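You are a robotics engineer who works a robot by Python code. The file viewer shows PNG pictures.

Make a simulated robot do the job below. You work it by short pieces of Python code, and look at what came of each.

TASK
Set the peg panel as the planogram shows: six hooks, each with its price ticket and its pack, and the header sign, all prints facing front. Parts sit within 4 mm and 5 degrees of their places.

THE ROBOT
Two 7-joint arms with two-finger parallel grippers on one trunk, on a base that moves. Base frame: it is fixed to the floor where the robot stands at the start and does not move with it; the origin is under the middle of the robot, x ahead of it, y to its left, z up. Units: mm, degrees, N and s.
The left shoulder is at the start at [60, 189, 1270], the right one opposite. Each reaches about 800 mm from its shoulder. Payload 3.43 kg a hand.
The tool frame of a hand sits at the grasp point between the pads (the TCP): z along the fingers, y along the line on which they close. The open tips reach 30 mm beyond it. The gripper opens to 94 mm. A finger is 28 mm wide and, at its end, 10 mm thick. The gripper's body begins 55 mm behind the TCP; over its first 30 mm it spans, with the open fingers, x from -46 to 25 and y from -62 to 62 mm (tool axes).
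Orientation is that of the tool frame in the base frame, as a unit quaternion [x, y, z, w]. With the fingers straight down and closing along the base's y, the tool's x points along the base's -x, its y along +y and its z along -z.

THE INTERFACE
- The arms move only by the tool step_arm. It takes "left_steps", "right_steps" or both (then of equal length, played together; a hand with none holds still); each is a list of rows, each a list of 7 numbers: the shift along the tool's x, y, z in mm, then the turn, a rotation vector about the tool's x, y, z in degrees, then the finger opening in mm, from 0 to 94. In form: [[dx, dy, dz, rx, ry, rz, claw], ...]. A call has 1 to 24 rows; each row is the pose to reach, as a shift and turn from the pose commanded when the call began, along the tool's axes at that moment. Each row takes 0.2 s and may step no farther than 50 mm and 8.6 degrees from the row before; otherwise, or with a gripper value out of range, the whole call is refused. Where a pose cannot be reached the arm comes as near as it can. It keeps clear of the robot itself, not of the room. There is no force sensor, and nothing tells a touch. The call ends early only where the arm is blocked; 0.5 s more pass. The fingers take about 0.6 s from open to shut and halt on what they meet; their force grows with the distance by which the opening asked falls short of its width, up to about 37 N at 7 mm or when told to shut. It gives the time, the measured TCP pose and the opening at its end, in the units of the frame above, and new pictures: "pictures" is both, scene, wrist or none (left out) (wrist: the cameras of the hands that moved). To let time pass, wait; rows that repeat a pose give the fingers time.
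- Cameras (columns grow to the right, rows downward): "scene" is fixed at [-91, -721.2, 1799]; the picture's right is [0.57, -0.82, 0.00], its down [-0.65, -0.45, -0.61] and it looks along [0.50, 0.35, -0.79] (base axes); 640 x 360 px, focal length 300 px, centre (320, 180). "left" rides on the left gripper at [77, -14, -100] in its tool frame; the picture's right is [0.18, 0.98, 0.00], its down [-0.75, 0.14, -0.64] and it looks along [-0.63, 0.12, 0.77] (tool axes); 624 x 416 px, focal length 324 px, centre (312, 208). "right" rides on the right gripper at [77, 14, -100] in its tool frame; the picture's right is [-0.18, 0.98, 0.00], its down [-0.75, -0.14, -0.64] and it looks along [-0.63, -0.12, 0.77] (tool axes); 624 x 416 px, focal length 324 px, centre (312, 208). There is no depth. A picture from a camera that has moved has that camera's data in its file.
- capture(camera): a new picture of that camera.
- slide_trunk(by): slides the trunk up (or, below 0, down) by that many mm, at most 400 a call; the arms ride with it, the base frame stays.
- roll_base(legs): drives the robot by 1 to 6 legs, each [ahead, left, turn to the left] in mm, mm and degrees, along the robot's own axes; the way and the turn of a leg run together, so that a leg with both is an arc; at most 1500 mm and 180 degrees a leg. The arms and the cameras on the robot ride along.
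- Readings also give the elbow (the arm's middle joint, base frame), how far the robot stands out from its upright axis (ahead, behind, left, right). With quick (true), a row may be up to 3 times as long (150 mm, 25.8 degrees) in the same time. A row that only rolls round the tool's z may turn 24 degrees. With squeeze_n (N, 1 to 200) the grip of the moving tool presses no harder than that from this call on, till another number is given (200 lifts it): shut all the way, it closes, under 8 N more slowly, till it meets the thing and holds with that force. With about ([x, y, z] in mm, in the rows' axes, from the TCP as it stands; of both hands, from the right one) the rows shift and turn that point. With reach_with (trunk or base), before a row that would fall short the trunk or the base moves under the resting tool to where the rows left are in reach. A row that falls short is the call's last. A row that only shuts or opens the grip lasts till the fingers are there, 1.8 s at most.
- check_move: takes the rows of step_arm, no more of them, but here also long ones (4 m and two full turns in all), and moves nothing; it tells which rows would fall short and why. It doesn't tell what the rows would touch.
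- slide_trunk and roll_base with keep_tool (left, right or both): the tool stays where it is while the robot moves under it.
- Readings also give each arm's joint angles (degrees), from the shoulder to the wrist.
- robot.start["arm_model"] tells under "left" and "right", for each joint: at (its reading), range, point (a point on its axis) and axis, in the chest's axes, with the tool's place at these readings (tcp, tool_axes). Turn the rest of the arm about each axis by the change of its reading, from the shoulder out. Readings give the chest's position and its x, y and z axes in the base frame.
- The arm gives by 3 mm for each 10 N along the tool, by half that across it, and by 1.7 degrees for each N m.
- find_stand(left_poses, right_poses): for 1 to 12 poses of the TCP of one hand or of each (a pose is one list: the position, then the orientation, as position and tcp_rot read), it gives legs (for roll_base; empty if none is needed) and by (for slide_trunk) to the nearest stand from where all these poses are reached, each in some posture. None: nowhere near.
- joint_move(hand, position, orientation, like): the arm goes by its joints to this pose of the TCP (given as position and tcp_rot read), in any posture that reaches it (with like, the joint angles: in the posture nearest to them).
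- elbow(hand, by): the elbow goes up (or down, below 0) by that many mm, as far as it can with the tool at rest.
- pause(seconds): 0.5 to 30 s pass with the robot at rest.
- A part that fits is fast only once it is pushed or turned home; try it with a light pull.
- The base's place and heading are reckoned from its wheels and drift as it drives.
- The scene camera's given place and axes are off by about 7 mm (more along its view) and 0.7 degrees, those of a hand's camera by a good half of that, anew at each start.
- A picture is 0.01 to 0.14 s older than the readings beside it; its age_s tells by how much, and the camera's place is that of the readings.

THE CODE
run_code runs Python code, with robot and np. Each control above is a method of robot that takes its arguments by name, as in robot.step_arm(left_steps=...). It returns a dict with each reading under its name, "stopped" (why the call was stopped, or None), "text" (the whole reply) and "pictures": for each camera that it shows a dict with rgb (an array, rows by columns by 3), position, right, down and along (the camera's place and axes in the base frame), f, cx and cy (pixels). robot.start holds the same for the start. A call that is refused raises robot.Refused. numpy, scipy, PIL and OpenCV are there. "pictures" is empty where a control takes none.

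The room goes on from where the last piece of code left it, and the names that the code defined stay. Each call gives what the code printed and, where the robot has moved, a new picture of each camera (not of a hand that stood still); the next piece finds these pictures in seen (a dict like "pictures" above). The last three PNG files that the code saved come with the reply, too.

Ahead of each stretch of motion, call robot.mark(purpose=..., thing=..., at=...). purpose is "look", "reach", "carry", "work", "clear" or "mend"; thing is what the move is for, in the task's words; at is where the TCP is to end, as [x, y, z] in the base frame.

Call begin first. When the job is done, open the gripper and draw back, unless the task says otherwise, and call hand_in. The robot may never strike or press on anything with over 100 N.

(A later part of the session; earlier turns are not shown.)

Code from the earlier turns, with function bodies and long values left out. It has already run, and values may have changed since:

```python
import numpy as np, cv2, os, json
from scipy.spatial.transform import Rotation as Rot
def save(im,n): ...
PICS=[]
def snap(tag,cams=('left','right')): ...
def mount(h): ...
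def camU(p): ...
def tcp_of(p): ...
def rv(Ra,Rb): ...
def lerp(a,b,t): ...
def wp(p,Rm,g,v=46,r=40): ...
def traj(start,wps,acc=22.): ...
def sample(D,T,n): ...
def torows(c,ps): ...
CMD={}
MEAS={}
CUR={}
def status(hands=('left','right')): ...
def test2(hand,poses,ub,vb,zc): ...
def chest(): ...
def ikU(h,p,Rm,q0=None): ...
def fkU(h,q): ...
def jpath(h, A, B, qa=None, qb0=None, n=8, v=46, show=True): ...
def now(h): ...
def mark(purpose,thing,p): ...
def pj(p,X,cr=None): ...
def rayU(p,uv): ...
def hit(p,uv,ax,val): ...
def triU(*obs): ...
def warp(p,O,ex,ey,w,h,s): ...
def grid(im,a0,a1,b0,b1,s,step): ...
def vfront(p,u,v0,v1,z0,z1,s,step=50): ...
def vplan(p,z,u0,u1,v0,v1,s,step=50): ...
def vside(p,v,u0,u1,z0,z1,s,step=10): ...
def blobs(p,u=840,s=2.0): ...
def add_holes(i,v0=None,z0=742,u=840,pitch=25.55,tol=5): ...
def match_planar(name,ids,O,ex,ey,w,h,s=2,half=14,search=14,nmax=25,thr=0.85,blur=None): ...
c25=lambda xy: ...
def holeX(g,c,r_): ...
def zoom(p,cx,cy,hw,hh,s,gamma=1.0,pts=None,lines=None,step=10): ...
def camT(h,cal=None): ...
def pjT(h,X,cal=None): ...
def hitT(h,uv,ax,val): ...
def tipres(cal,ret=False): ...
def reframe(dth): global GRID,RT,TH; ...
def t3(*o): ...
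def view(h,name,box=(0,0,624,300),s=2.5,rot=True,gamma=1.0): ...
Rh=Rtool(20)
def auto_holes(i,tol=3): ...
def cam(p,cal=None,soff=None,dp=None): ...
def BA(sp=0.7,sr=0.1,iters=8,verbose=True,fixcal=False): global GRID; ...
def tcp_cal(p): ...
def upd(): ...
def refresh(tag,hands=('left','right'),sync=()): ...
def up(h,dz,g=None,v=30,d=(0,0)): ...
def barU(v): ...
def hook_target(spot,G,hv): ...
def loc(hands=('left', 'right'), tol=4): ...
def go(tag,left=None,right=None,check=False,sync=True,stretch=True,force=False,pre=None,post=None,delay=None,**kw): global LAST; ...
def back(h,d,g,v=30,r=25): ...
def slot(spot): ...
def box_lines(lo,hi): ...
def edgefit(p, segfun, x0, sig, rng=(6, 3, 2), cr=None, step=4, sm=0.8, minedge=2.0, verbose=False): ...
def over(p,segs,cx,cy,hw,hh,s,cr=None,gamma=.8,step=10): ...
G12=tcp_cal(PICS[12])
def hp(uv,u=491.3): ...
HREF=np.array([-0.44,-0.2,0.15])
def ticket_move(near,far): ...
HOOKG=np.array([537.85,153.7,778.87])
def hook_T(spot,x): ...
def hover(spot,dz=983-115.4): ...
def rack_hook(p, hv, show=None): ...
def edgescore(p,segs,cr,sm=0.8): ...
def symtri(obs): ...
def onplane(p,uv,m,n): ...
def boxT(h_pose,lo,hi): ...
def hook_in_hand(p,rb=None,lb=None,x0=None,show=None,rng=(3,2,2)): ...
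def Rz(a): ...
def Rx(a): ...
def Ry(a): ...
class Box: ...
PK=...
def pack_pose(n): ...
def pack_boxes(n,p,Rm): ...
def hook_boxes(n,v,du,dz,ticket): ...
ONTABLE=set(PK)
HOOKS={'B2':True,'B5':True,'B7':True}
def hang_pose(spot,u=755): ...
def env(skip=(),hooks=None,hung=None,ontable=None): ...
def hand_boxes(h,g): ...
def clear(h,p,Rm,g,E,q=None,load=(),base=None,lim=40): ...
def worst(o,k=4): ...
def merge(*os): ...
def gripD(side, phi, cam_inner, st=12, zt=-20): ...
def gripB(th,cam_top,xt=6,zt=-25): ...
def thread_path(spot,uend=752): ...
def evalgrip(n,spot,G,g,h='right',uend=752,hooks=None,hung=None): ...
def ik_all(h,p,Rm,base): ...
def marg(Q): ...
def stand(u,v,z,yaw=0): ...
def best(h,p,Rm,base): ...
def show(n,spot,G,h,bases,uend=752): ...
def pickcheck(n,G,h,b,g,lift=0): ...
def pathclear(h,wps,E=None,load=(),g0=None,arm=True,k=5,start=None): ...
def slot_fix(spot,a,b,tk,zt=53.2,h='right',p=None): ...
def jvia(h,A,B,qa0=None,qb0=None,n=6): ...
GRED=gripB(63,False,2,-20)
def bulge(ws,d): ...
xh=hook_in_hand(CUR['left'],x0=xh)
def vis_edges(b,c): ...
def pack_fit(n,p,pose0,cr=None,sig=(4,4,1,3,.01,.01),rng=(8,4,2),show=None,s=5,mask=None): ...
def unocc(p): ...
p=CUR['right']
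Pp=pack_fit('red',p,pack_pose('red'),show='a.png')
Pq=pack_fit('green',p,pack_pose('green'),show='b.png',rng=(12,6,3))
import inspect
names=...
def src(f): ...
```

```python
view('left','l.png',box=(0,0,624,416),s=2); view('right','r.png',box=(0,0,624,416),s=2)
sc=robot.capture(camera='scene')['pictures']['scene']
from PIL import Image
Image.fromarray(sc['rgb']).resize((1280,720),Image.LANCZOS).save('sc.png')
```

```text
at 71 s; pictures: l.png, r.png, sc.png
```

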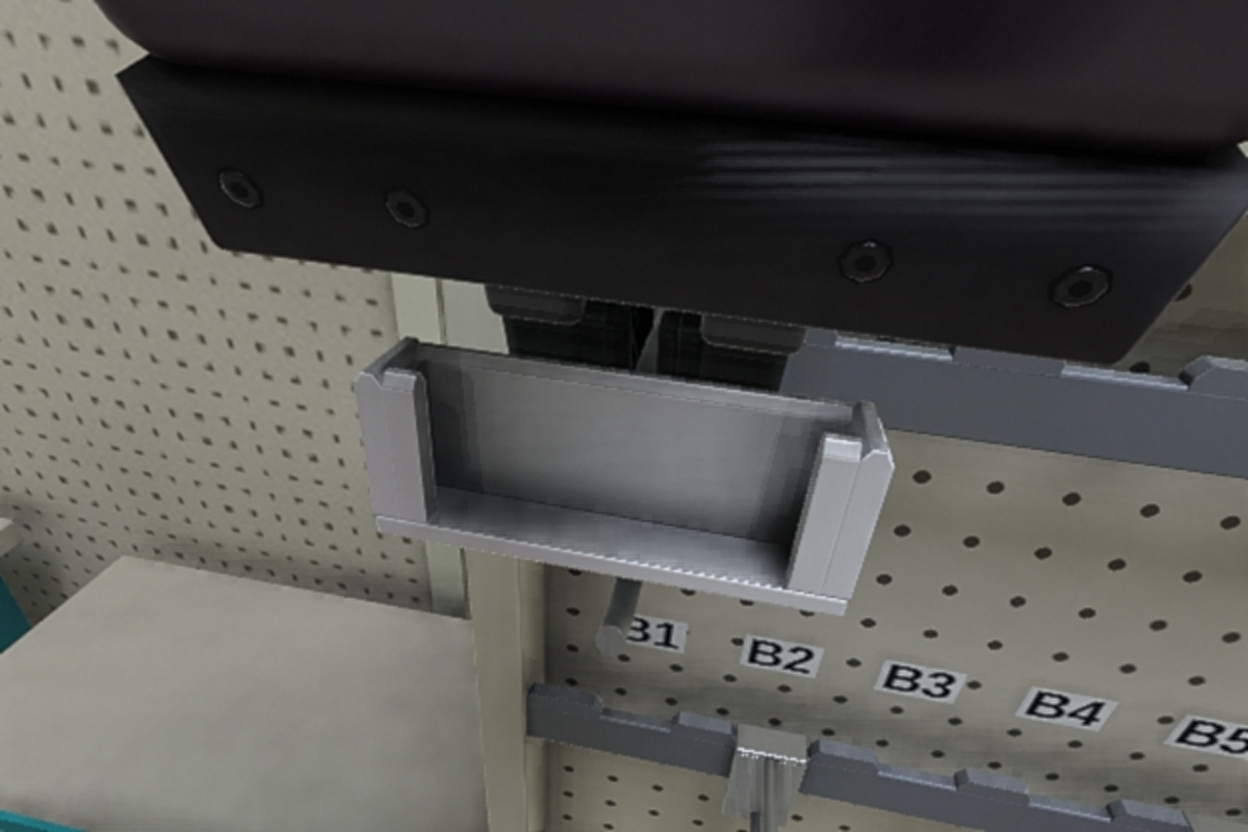

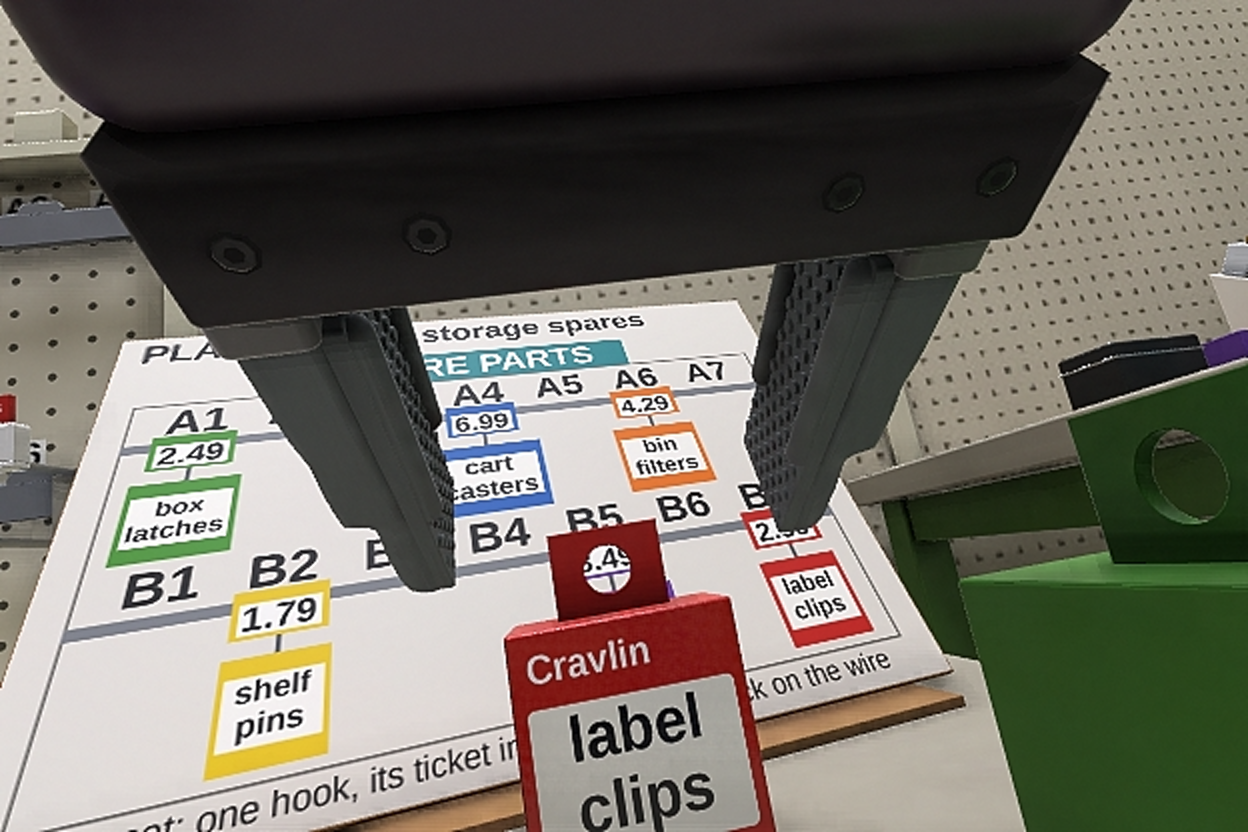

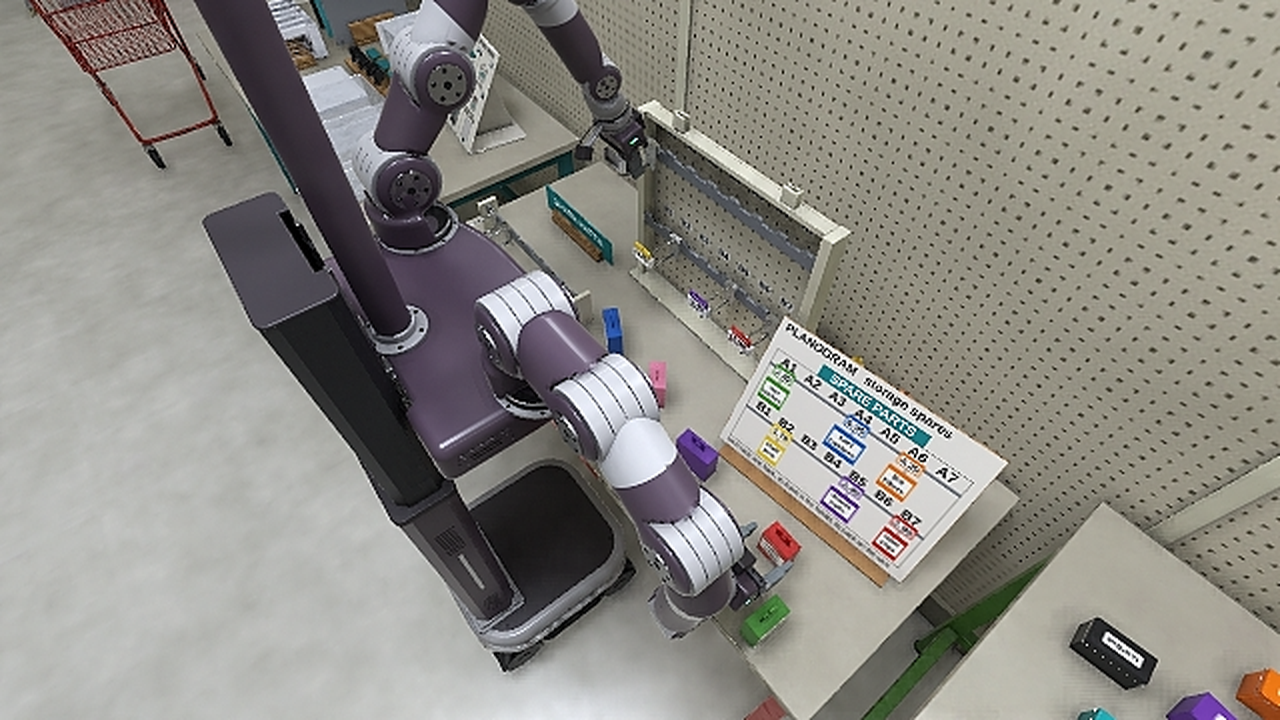

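```python
T=hook_T('A1',xh)+[-0.6,0.2,1.0]
Gp=Pp[0]+Pp[1]@GRED[0];GR=Pp[1]@GRED[1]
print(T,Gp)
wl=[wp(T+[0,0,28],Rh,0,v=16,r=4),wp(T,Rh,0,v=10)]
wr=[wp(Gp-28*GR[:,2],GR,70,v=16,r=5),wp(Gp,GR,70,v=14)]
pathclear('right',wr,env(skip=('red',)))
mark('carry','hook for A1',T)
go('seatA1',left=wl,right=wr,post={'right':50})
loc()
view('left','l.png',box=(0,0,624,416),s=2); view('right','r.png',box=(0,0,624,416),s=2)
```

```text
[ 758.62   94.81 1084.56] [ 528.1  -567.24  786.63]
right clearance [('finger', 'green', 8.7), ('block', 'green', 10.2), ('camera', 'table', 17.7), ('finger', 'greentab', 23.5), ('tip', 'green', 24.9)] end q [ 81.  95.  20.  69. -79. -64.  -5.]
7 rows, t 73.0
seatA1 {'left': 60, 'right': 61}
  left meas [ 758.09   94.2  1087.2 ] -cmd [-0.54 -0.61  2.64] rot [-0.14 -0.91 -0.04] grip 8.4 q [-2.4, 42.2, -10.6, 119.8, -7.7, 7.6, 10.4]
  right meas [ 526.63 -567.18  786.67] -cmd [-1.47  0.06  0.04] rot [-0.07 -0.25 -0.15] grip 57.6 q [82.1, 96.8, 15.9, 72.3, -79.2, -64.1, -5.8]
holes 60 31 32
holes 61 8 8
  left loc [ 758.78   94.5  1087.44] -cmd [ 0.16 -0.31  2.89] rot [-0.13 -0.97 -0.09] dp [ 0.63  0.26  0.15 -0.03 -0.06  0.04]
  right loc [ 526.77 -567.3   786.8 ] -cmd [-1.33 -0.06  0.17] rot [-0.05 -0.26 -0.14] dp [ 0.15 -0.06  0.11 -0.   -0.01 -0.03]
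at 73 s; pictures: scene, right, left, l.png, r.png
```

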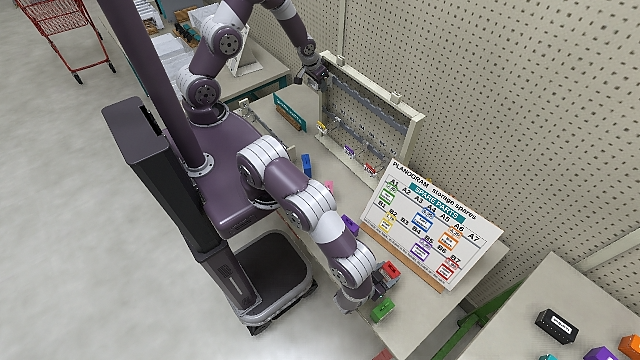

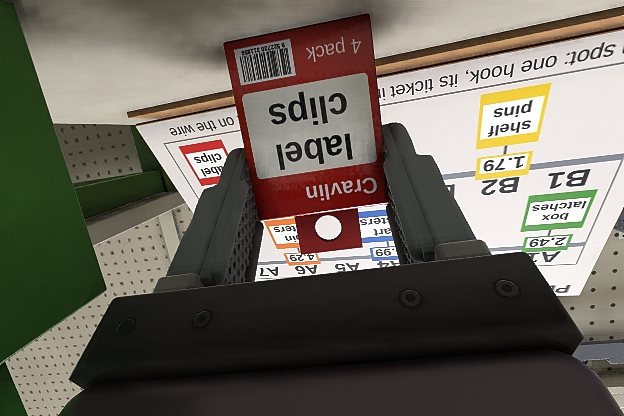

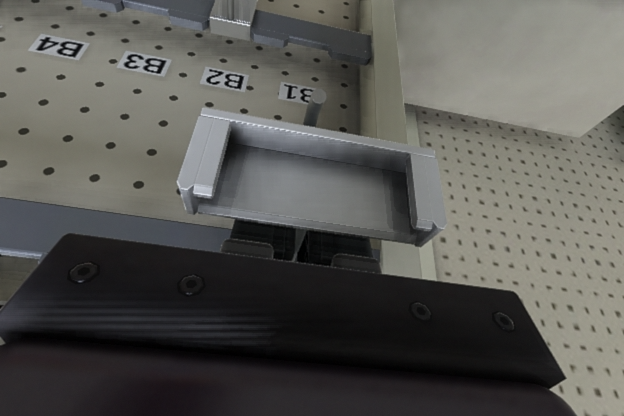

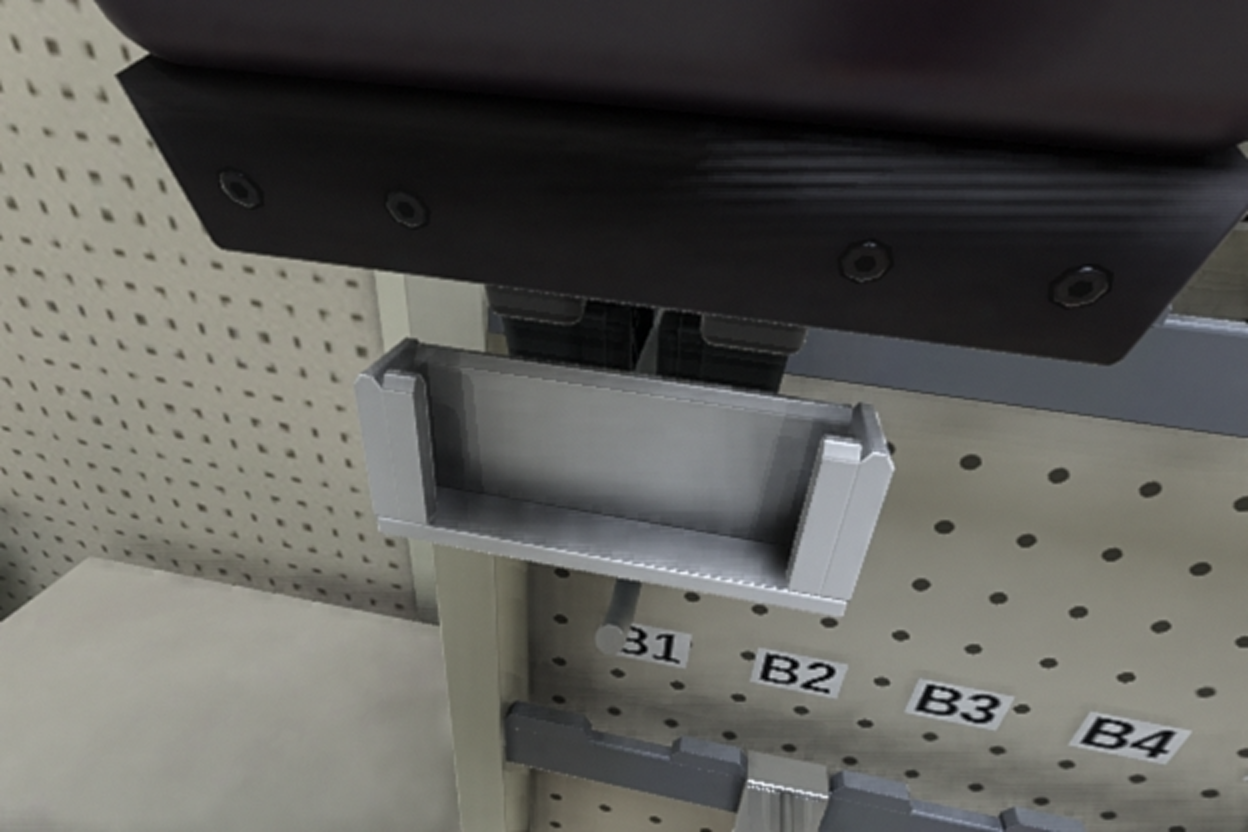

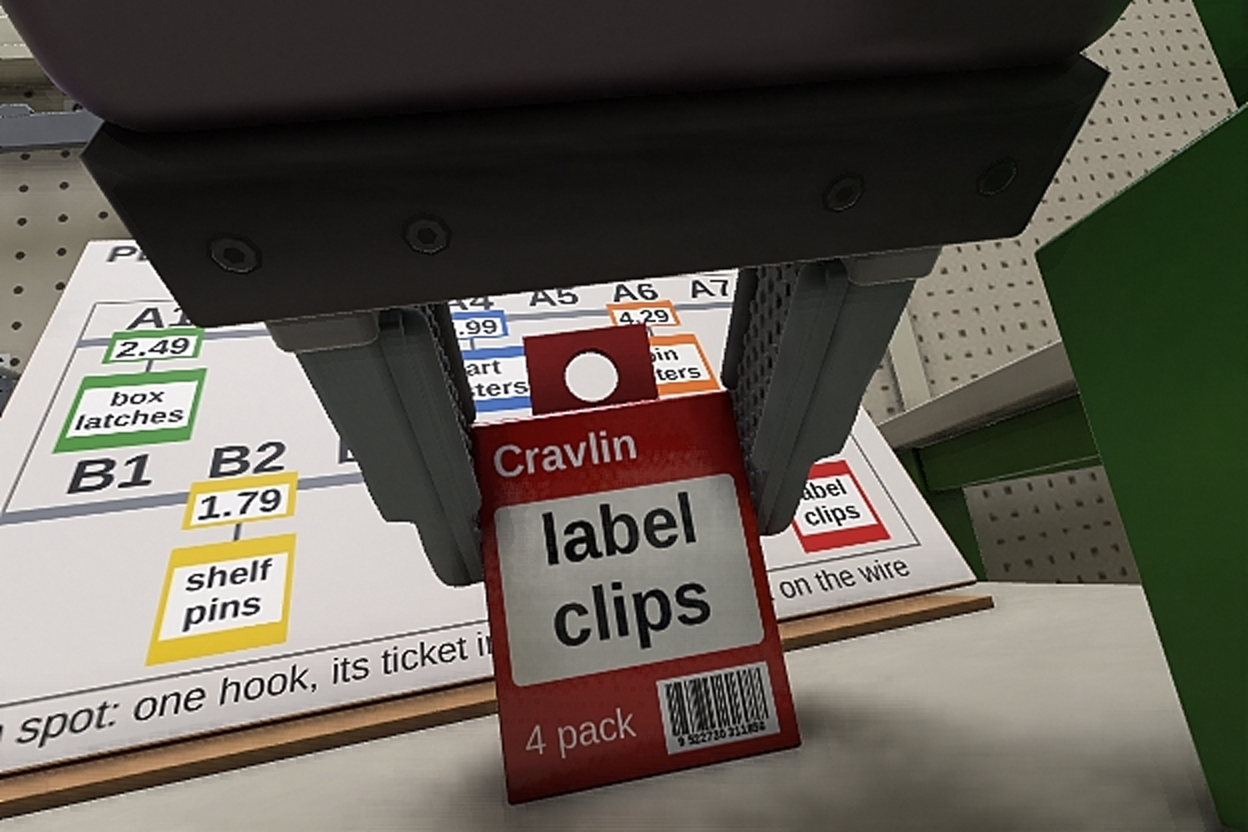

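```python
print([(p['id'],p['cam'],p['tag']) for p in PICS[40:]])
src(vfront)
a=vfront(PICS[58],805.5,-120,170,1060,1140,5,step=10) if PICS[58]['cam']=='left' else None
b=vfront(PICS[58],805.5,-120,170,870,950,5,step=10)
save(np.vstack([a,b]),'a.png')
a=vfront(PICS[60],805.5,-120,170,1060,1140,5,step=10)
b=vfront(PICS[60],805.5,-120,170,870,950,5,step=10)
save(np.vstack([a,b]),'b.png')
```

```text
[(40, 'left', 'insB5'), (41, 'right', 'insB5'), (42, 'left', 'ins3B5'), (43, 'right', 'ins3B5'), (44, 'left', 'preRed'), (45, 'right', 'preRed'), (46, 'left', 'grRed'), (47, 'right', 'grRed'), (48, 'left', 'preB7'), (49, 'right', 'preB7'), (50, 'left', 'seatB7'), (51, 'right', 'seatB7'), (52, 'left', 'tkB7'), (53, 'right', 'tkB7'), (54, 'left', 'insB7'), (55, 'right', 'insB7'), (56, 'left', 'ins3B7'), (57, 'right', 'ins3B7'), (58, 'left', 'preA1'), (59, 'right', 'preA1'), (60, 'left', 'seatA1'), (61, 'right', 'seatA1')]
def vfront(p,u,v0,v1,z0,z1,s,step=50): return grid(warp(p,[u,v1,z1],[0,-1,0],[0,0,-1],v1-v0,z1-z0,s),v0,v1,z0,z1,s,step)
at 73 s; pictures: a.png, b.png
```

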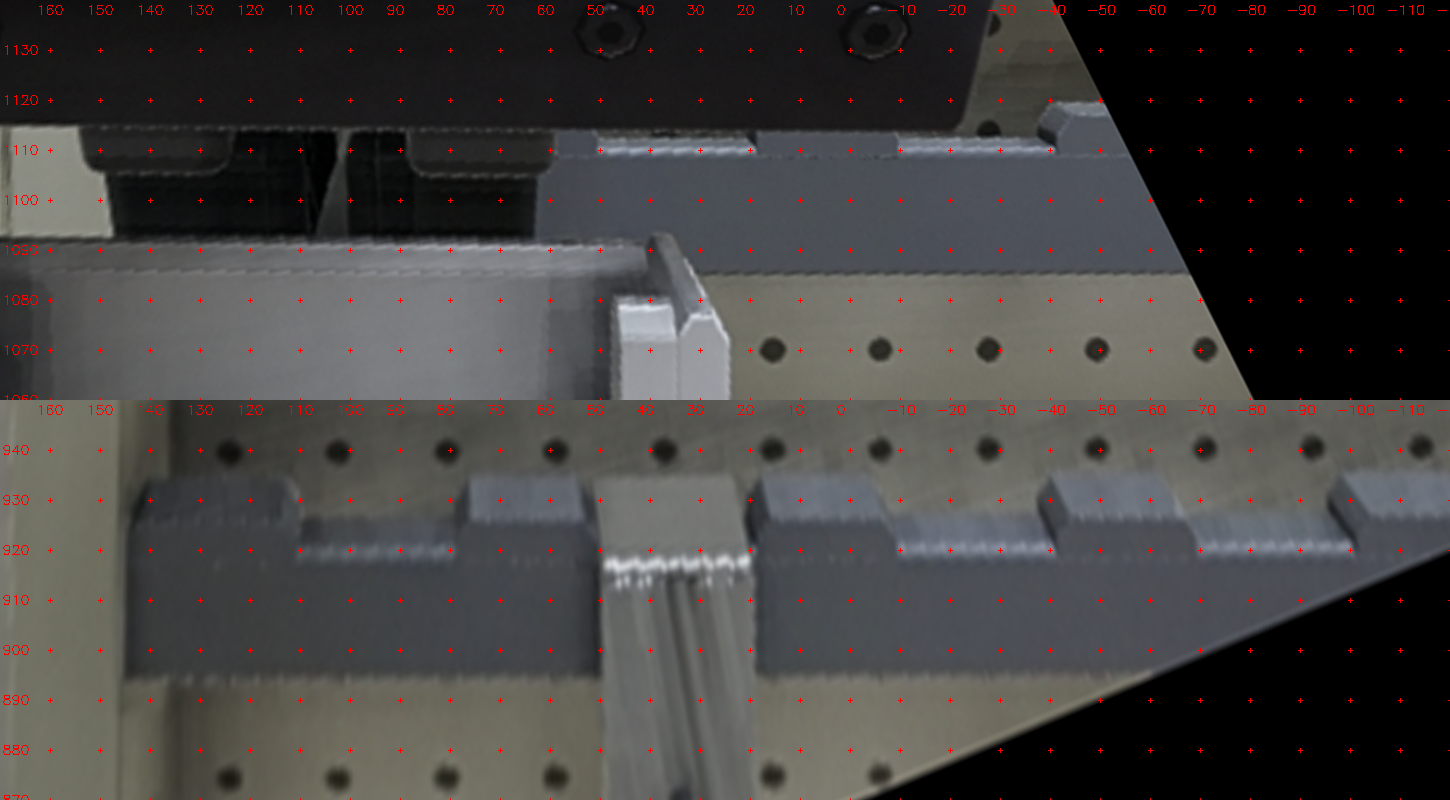

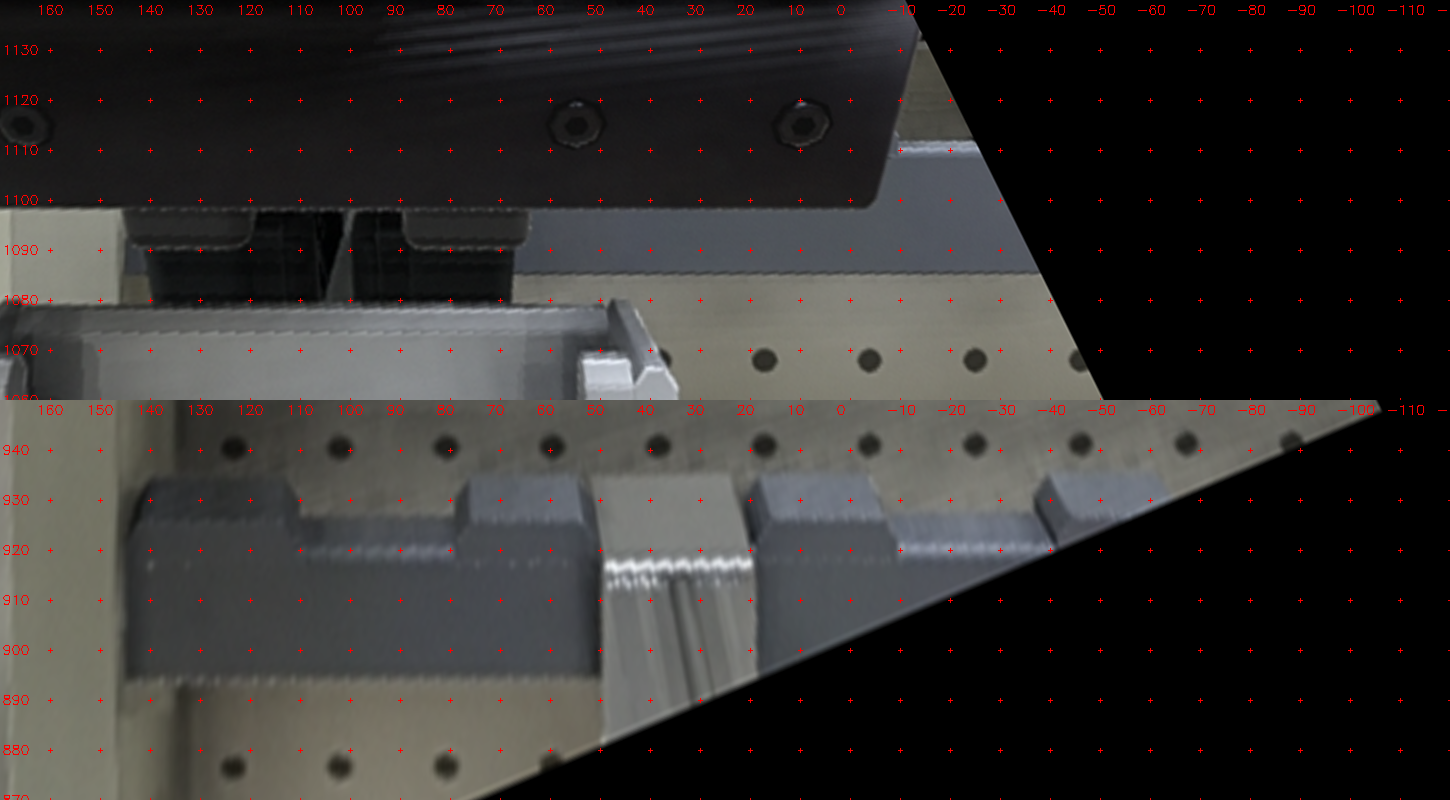

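```python
print([(p['id'],p['cam'],p['tag']) for p in PICS[:40]])
piv=(np.array([530,153.7,802])-G12[0])@G12[1]
def hookpt(p,x,X):
    # X: point in rack-hook coords (hook at v=153.7) -> table frame
    xt=(np.array(X,float)-G12[0])@G12[1]
    y=(xt-piv)@(G12[1].T@Rot.from_rotvec(np.radians(np.r_[x[3],0.15,x[4]])).as_matrix()@G12[1]).T+piv+x[:3]@G12[1]
    tp,tR=tcp_cal(p);return tp+tR@y
print(G12,HOOKG)
for p in PICS:
    if p['cam']=='left' and p['tag'].startswith(('seat','preA1')):
        try:
            x=hook_in_hand(p,x0=xh.copy() if p['id']>55 else None)
            print(p['id'],p['tag'],'tcp',tcp_cal(p)[0],rv(Rh,tcp_cal(p)[1]),'clip',hookpt(p,x,[587,153.7,805]),'plate bottom',hookpt(p,x,[582,153.7,755]))
        except Exception as e: print(p['id'],e)
```

```text
[(0, 'scene', 'start'), (1, 'right', 'start'), (2, 'left', 'start'), (3, 'left', 'stand1'), (4, 'right', 'stand1'), (5, 'scene', 'stand1'), (6, 'left', 'stand1b'), (7, 'right', 'stand1b'), (8, 'left', 'pre1'), (9, 'right', 'pre1'), (10, 'left', 'pre2'), (11, 'right', 'pre2'), (12, 'left', 'down1'), (13, 'right', 'down1'), (14, 'left', 'lift1'), (15, 'right', 'lift1'), (16, 'left', 'preB2'), (17, 'right', 'preB2'), (18, 'left', 'seatB2'), (19, 'right', 'seatB2'), (20, 'left', 'tkB2'), (21, 'right', 'tkB2'), (22, 'left', 'insB2'), (23, 'right', 'insB2'), (24, 'left', 'fixB2'), (25, 'right', 'fixB2'), (26, 'left', 'ins2B2'), (27, 'right', 'ins2B2'), (28, 'left', 'ins3B2'), (29, 'right', 'ins3B2'), (30, 'left', 'prePu'), (31, 'right', 'prePu'), (32, 'left', 'grPu'), (33, 'right', 'grPu'), (34, 'left', 'preB5'), (35, 'right', 'preB5'), (36, 'left', 'seatB5'), (37, 'right', 'seatB5'), (38, 'left', 'tkB5'), (39, 'right', 'tkB5')]
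(array([538.04, 153.92, 778.84]), array([[-0.94,  0.  ,  0.35],
       [ 0.  ,  1.  , -0.  ],
       [-0.35, -0.  , -0.94]])) [537.85 153.7  778.87]
edges 56 med res 0.21 sd [0.08 0.13 0.09 0.26 0.27]
hook in hand [-0.   -0.06  0.02] [ 0.24 -0.37]
18 seatB2 tcp [758.89  35.3  895.35] [ 0.09 -0.53  0.05] clip [807.29  34.52 921.77] plate bottom [802.4   34.78 871.76]
edges 56 med res 0.23 sd [0.08 0.13 0.09 0.25 0.26]
hook in hand [-0.36 -0.08  0.14] [ 0.18 -0.47]
36 seatB5 tcp [ 759.66 -145.22  893.91] [-0.06  0.11  0.1 ] clip [ 807.99 -146.2   919.9 ] plate bottom [ 802.55 -145.84  869.95]
edges 38 med res 0.67 sd [0.17 0.31 0.19 0.62 0.65]
hook in hand [-1.33 -0.96  1.38] [ 0.44 -1.44]
50 seatB7 tcp [ 750.38 -265.02  917.19] [ 4.89  0.09 -1.47] clip [ 797.73 -265.56  944.59] plate bottom [ 792.3  -269.39  894.78]
edges 53 med res 0.43 sd [0.13 0.17 0.15 0.34 0.34]
hook in hand [ 0.62 -0.07  0.14] [-0.59 -0.6 ]
58 preA1 tcp [ 732.97   93.37 1114.23] [-0.17 -0.01  0.4 ] clip [ 782.22   92.01 1140.33] plate bottom [ 776.89   91.91 1090.36]
edges 54 med res 0.27 sd [0.15 0.19 0.15 0.37 0.38]
hook in hand [ 0.65 -0.13 -0.03] [-0.62 -0.68]
60 seatA1 tcp [ 758.78   94.5  1087.44] [-0.13 -0.97 -0.09] clip [ 807.62   93.49 1114.19] plate bottom [ 803.13   93.15 1064.14]
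at 73 s; pictures: none, as the robot has not moved
```

```python
def pack_in_hand(n,h,guess,show=None,sig=(3,2,3,2,2,2),rng=(6,3,2)):
    p=CUR[h];f=unocc(p)
    P=pack_fit(n,p,guess,cr=camT(h),sig=sig,rng=rng,show=show,mask=lambda X:f(X,True))
    print('pack in tool',P[0]);return P
tp,tR=MEAS['right']
g0=(tR.T@(Pp[0]+[0,0,1.3]-tp),tR.T@Pp[1])
PH=pack_in_hand('red','right',g0,'a.png')
print('pack now',tp+tR@PH[0],Rot.from_matrix(tR@PH[1]).as_rotvec(degrees=True))
def handfor(PH,X,Rp=np.eye(3)):
    Rm=Rp@PH[1].T;return np.array(X,float)-Rm@PH[0],Rm
def pwp(PH,X,g,Rp=np.eye(3),**k): return wp(*handfor(PH,X,Rp),g,**k)
def packload(n,PH): return pack_boxes(n,*PH)
ONTABLE.discard('red')
wr=[up('right',45,v=30),pwp(PH,[552,-520,925],50),pwp(PH,[580,-262,925],50,r=60),pwp(PH,[684,-263.5,868],50,v=35)]
pathclear('right',wr,env(),load=packload('red',PH),g0=58,k=8)
go('x',right=wr,check=True)
```

```text
edges 42 med res 0.15 sd [0.28 0.12 0.06 0.75 0.48 0.17]
red fit [-0.51 -0.68 -0.18 -0.48 -1.28 -0.15]
pack in tool [-18.04  -0.66  19.52]
pack now [ 552.31 -568.3   794.13] [-0.16 -1.28 -1.39]
right clearance [('red', 'table', 1.3), ('block', 'green', 10.1), ('finger', 'green', 14.6), ('camera', 'table', 19.3), ('tip', 'plano', 21.5), ('red', 'plano', 23.5), ('red', 'B7lowwire', 25.0), ('block', 'greentab', 25.7)] end q [ -1.  73.  44.  93.  -0. -92.  -0.]
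x 14 rows: every row is in reach
at 73 s; pictures: scene, a.png
```

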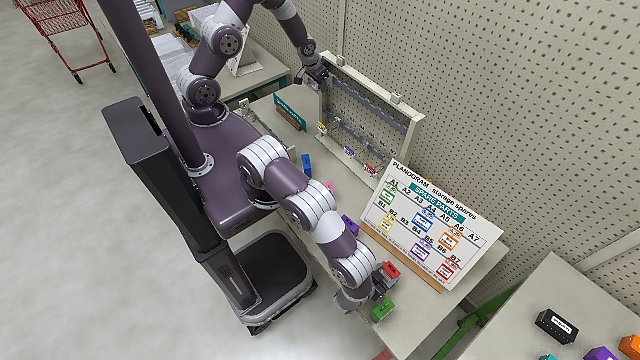

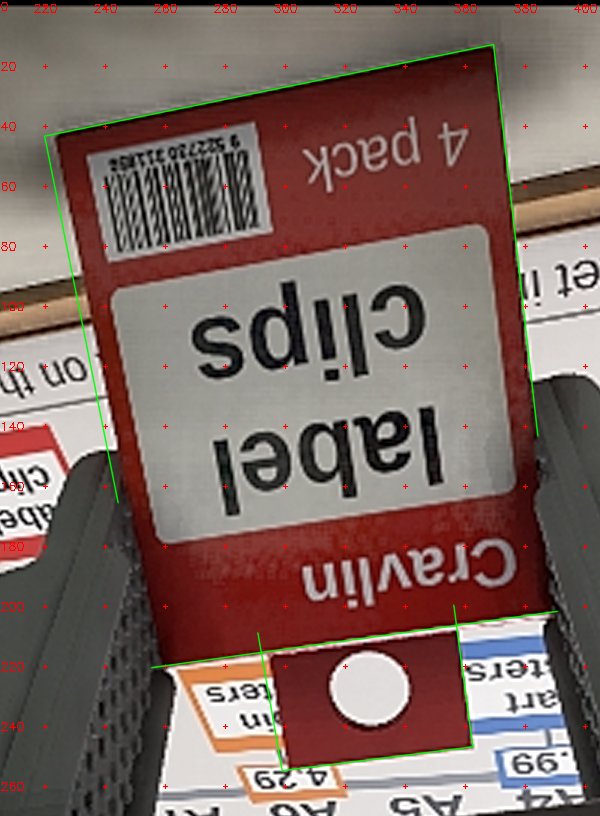

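```python
p=CUR['right'];cr=camT('right');P0=PH
def circ(r,x,n=12):
    a=np.linspace(0,2*np.pi,n+1);Q=np.c_[np.full(n+1,x),r*np.cos(a),r*np.sin(a)];return np.stack([Q[:-1],Q[1:]],1)
def redsegs(x):
    w,H,tw,th,r,hz=x[6:12]
    S_=[[(-17,-w,-H),(-17,w,-H)],[(-17,-w,-H),(-17,-w,-35)],[(-17,w,-H),(-17,w,-35)],[(-17,-w*.8,0),(-17,-18,0)],[(-17,w*.8,0),(-17,18,0)],[(-1.5,-tw,th),(-1.5,tw,th)],[(-1.5,-tw,4),(-1.5,-tw,th)],[(-1.5,tw,4),(-1.5,tw,th)]]
    S_=np.r_[np.array(S_,float),circ(r,-1.5)+[0,0,hz]]
    Rm=P0[1]@Rz(x[3])@Ry(x[4])@Rx(x[5]);return S_@Rm.T+P0[0]+P0[1]@x[:3]
x=edgefit(p,redsegs,[0,.7,0,0,0,0,29.2,74.3,15,24,7,12],[1,2,1,1,1,1,2,.5,2,2,1,1],rng=(4,2,2),cr=cr,verbose=True);print(x)
save(over(p,redsegs(x),310,135,110,135,4,cr,step=20),'a.png')
```

```text
edges 53 med res 0.04 sd [0.77 0.09 0.27 0.66 0.81 0.15 0.19 0.4  0.15 0.45 0.11 0.36]
[ 0.02  0.62  0.01 -0.16  0.43  0.1  29.21 74.29 15.48 24.15  6.48 11.84]
at 73 s; pictures: a.png
```

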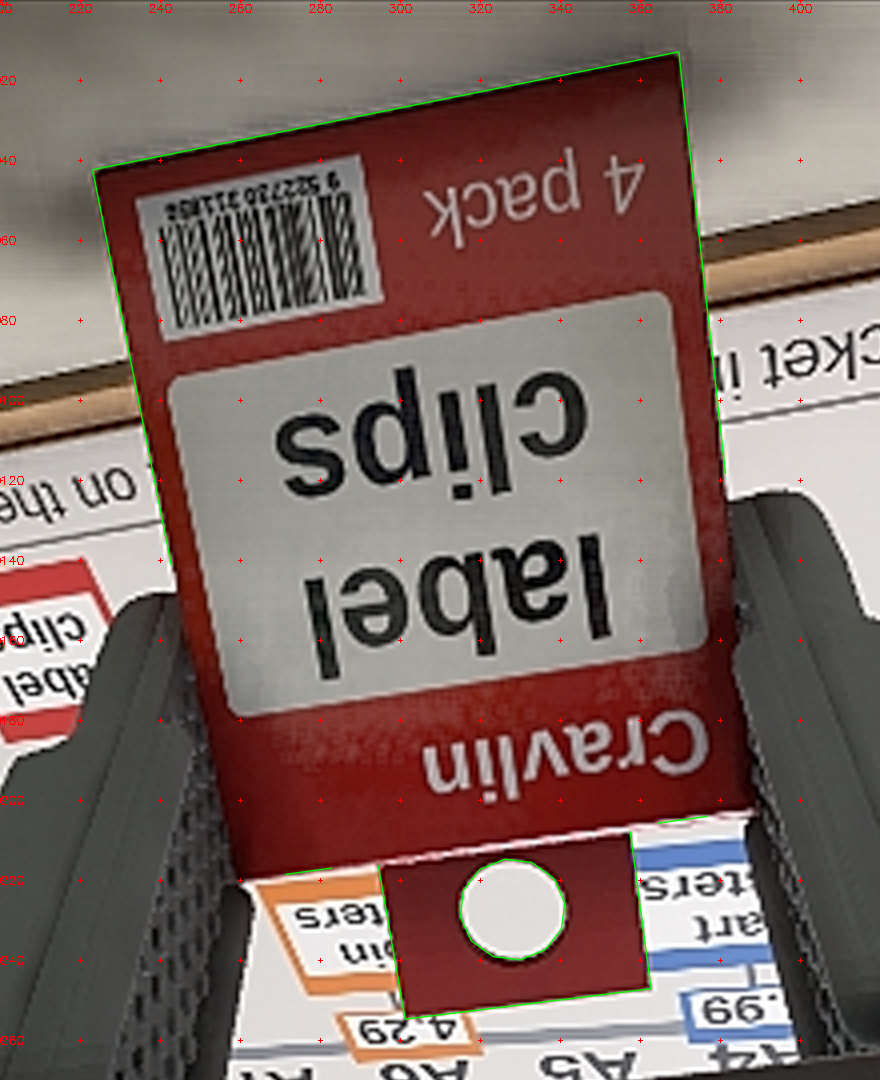

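```python
PH=(P0[0]+P0[1]@x[:3],P0[1]@Rz(x[3])@Ry(x[4])@Rx(x[5]));PK['red']=(553,-568,-1,58.4);PHR=PH
wr=[up('right',45,v=30),pwp(PH,[552,-520,925],50),pwp(PH,[580,-262,925],50,r=60),pwp(PH,[690,-263.5,867],50,v=35)]
wl=[wp(CMD['left'][0]+[0,1.5,0.6],CMD['left'][1],0,v=3)]
mark('carry','red pack (label clips) to B7',wr[-1]['p'])
go('preRedB7',left=wl,right=wr,sync=('right',),stretch=False)
loc()
p=CUR['left'];xx=hook_in_hand(p,x0=xh.copy());print('clip',hookpt(p,xx,[587,153.7,805]),'plate bottom',hookpt(p,xx,[582,153.7,755]))
view('right','r.png',box=(0,0,624,416),s=2)
```

```text
14 rows, t 76.2
preRedB7 {'left': 62, 'right': 63}
  left meas [ 759.25   95.97 1088.54] -cmd [ 0.63 -0.34  3.39] rot [-0.26 -0.85  0.24] grip 8.4 q [-2.3, 42.2, -10.4, 119.8, -7.7, 7.7, 10.0]
  right meas [ 665.05 -262.95  859.  ] -cmd [ 0.73  0.85 -1.04] rot [-0.    0.19 -0.  ] grip 57.1 q [0.0, 74.1, 41.7, 93.4, -1.0, -91.4, -0.6]
holes 62 29 30
holes 63 33 33
  left loc [ 758.68   95.97 1087.48] -cmd [ 0.05 -0.34  2.33] rot [-0.14 -0.77  0.15] dp [-0.47  0.1  -0.87 -0.14  0.09  0.03]
  right loc [ 665.9  -263.35  859.34] -cmd [ 1.58  0.46 -0.71] rot [0.   0.16 0.1 ] dp [ 0.87 -0.24  0.29  0.09 -0.03 -0.05]
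edges 55 med res 0.3 sd [0.16 0.22 0.16 0.44 0.44]
hook in hand [ 0.79 -0.09 -0.68] [-0.51 -0.79]
clip [ 807.75   94.64 1113.41] plate bottom [ 803.07   94.51 1063.38]
at 76 s; pictures: scene, right, r.png
```

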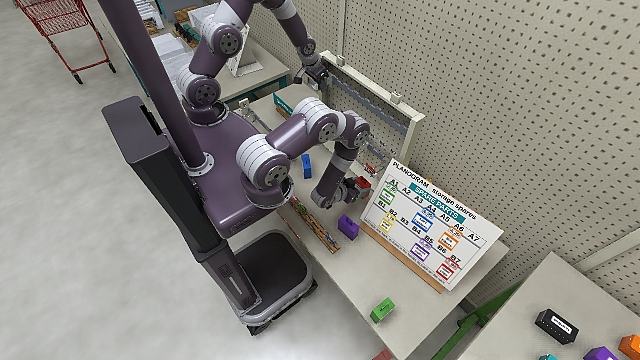

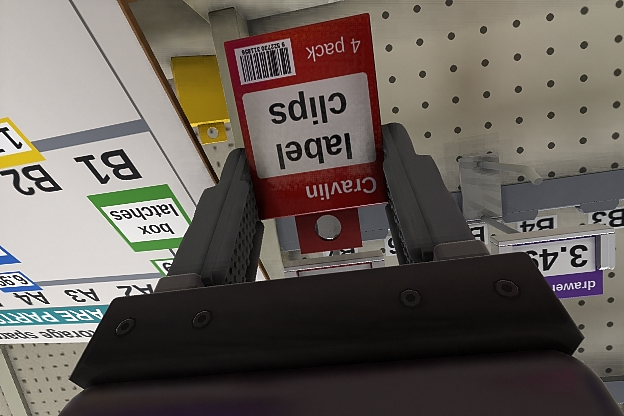

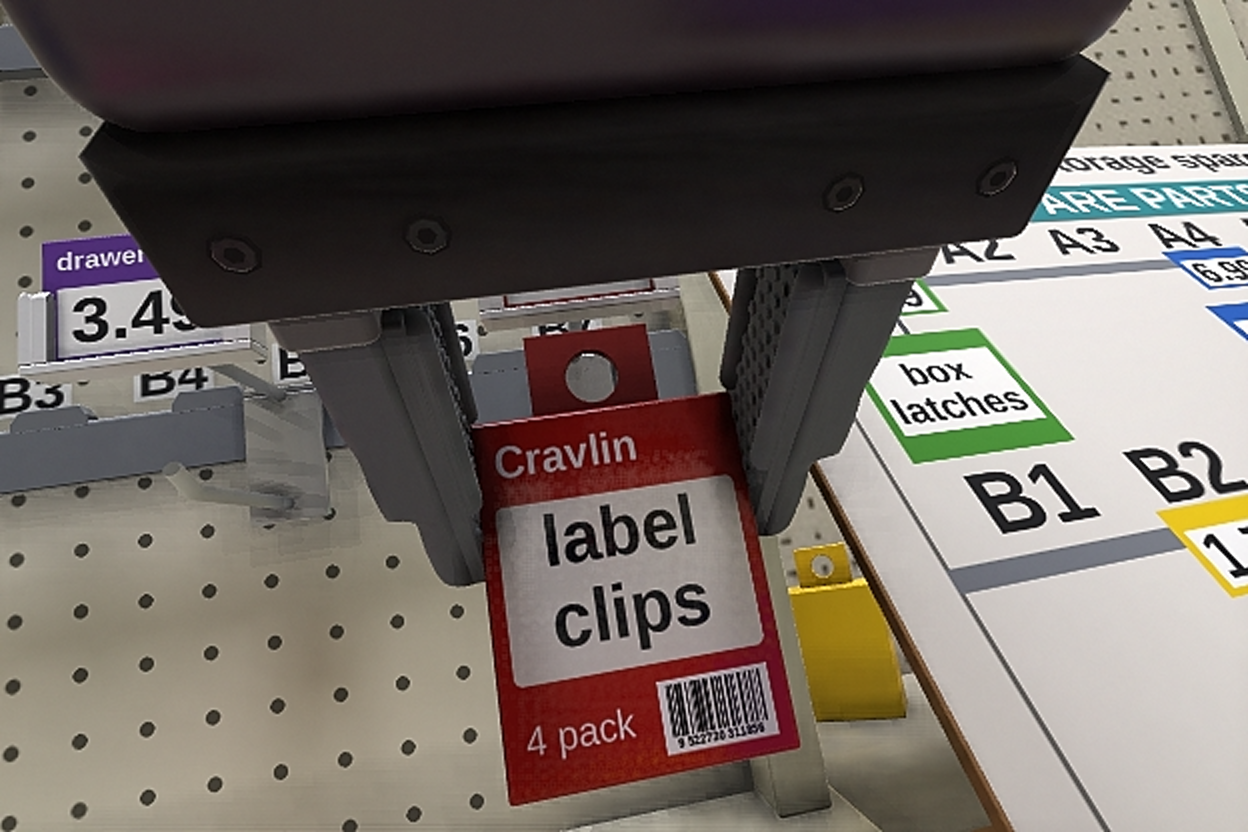

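```python
p=CUR['right']
def wire(v,dz=0): 
    return np.array([[(802,v,873.3+dz),(737,v,870.8+dz)],[(737,v,870.8+dz),(726.5,v,875.8+dz)],[(710,v-29.7,902+dz),(710,v+29.7,902+dz)],[(722,v-29.7,902+dz),(722,v+29.7,902+dz)]],float)
S_=np.r_[wire(-144.5),wire(-264)]
a=over(p,S_,490,205,80,55,8,gamma=1.3);save(a,'a.png')
a=over(p,S_,330,235,70,45,9,gamma=1.2);save(a,'b.png')
tp,tR=MEAS['right'];print('pack',tp+tR@PH[0])
pl=[(636,-326,729),(773,-309,992)]
save(over(p,[pl],200,150,110,150,3,step=20),'c.png')
```

```text
pack [ 691.6  -263.07  866.22]
at 76 s; pictures: a.png, b.png, c.png
```

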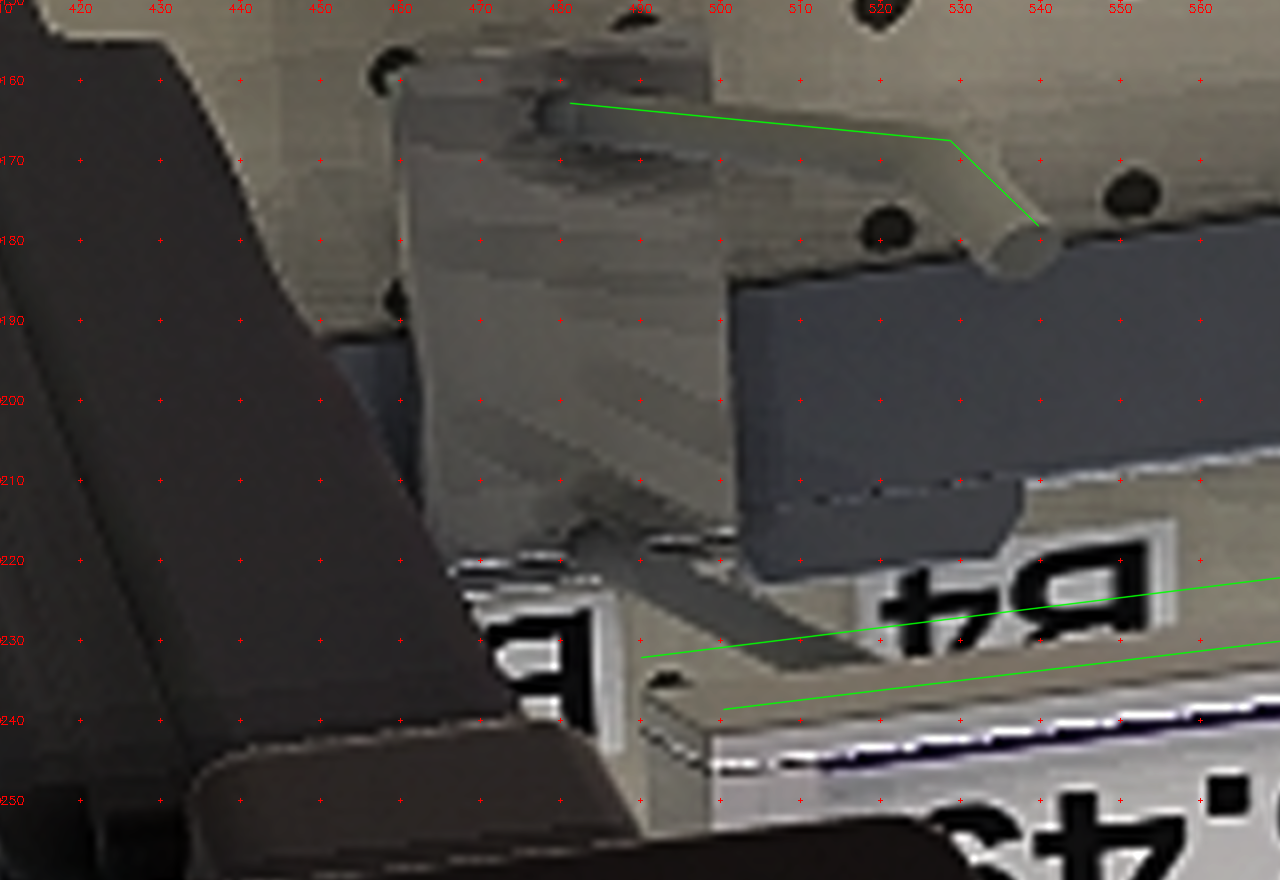

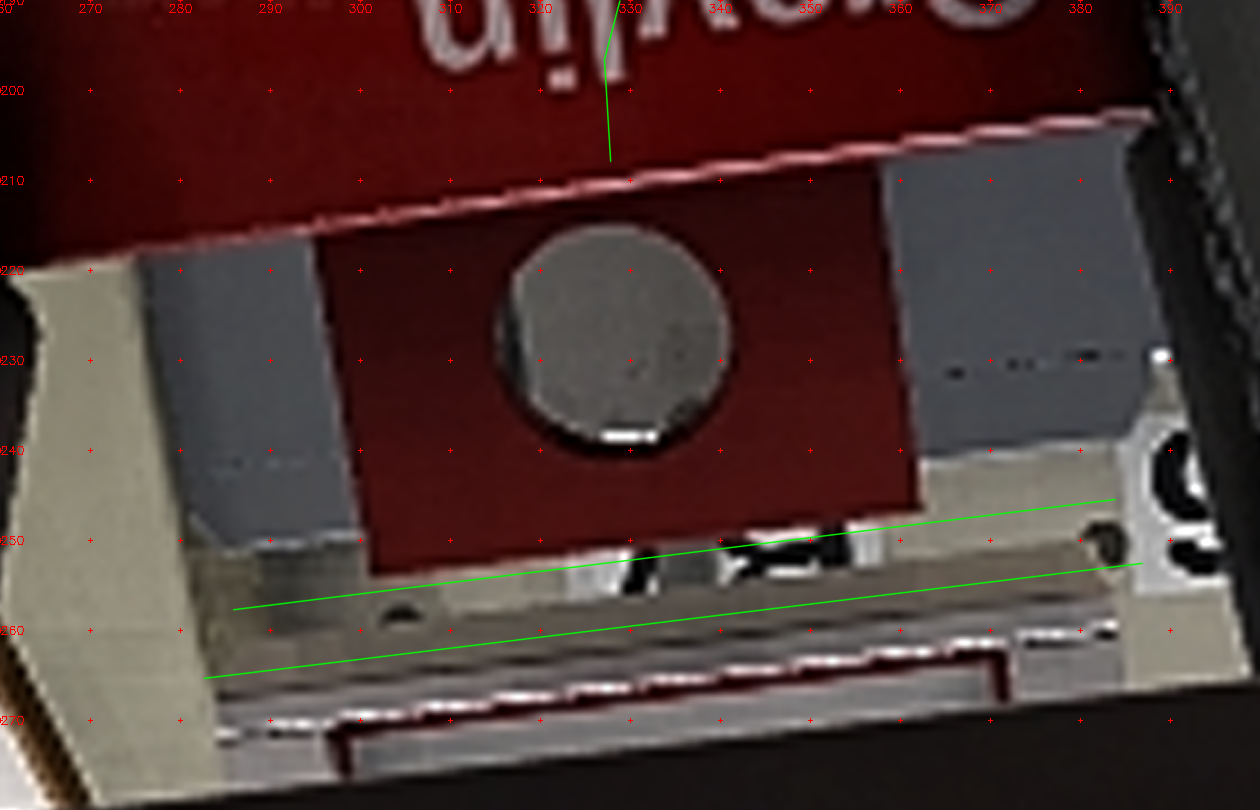

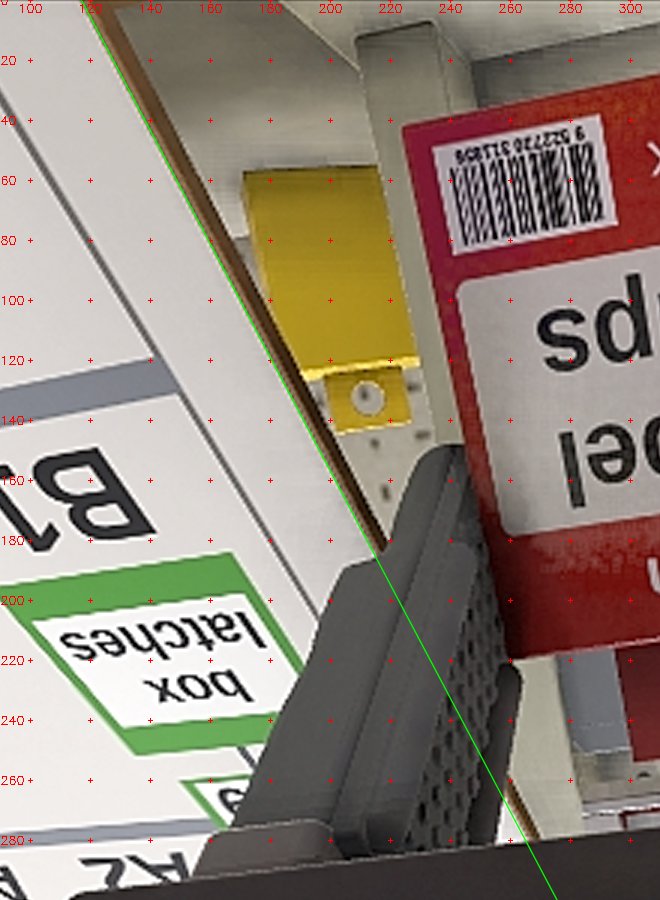

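```python
print(hit(p,(537.5,181.7),0,726.5), hit(p,(283.8,267.6),0,710),hit(p,(385,255.5),0,710))
HOOKS['A1']=False
v=-264.2
wr=[pwp(PH,[716,v,865.6],50,v=16,r=5),pwp(PH,[727,v,865],50,v=9,r=4),pwp(PH,[738,v,860.8],50,v=9,r=4),pwp(PH,[754,v+.4,860.5],50,v=10,r=2),pwp(PH,[754,v+.6,857.6],50,v=5)]
wc=[dict(w,g=58) for w in wr]
pathclear('right',wc,env(skip=('B7lowwire',)),load=packload('red',PH),g0=58,k=8)
print(worst(clear('right',wr[-1]['p']+[0,.5,0],wr[-1]['R'],67,env()),5))
print([ (p_['tag'],np.round(tcp_cal(p_)[0])) for p_ in PICS if p_['cam']=='left'][-14:])
b=back('left',90,24)
A=(b['p'],b['R'],24);B=(np.array([520,425.7,850.]),Rh,24)
print(best('left',B[0],Rh,chest()),best('left',A[0],Rh,chest()))
```

```text
[ 726.5  -145.75  877.57] [ 710.   -293.28  903.43] [ 710.   -235.55  903.56]
right clearance [('finger', 'plano', 6.8), ('bump', 'B7holder', 9.4), ('tip', 'plano', 11.4), ('bump', 'B7ticket', 11.9), ('redtab', 'B7holder', 12.2), ('redtab', 'B7ticket', 14.7), ('block', 'B7holder', 20.0), ('finger', 'B7holder', 21.0)] end q [  0.  74.  40.  82.  -1. -78.  -0.]
[('finger', 'plano', 3.2), ('bump', 'B7holder', 9.4), ('bump', 'B7ticket', 11.9), ('block', 'B7holder', 20.2), ('bump', 'B7upwire', 22.1)]
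[('seatB5', array([ 760., -145.,  894.])), ('tkB5', array([520., 286., 849.])), ('insB5', array([539., 292., 780.])), ('ins3B5', array([538., 290., 777.])), ('preRed', array([530., 291., 801.])), ('grRed', array([529., 290., 800.])), ('preB7', array([ 719., -265.,  950.])), ('seatB7', array([ 750., -265.,  917.])), ('tkB7', array([519., 357., 851.])), ('insB7', array([537., 357., 778.])), ('ins3B7', array([536., 357., 778.])), ('preA1', array([ 733.,   93., 1114.])), ('seatA1', array([ 759.,   94., 1087.])), ('preRedB7', array([ 759.,   96., 1087.]))]
[[66, 46, 60, 63, 82, 18, -146], [66, 65, 20, 94, -67, -20, 2]] [[-2, 11, 20, 106, -3, 23, 5]]
at 76 s; pictures: none, as the robot has not moved
```

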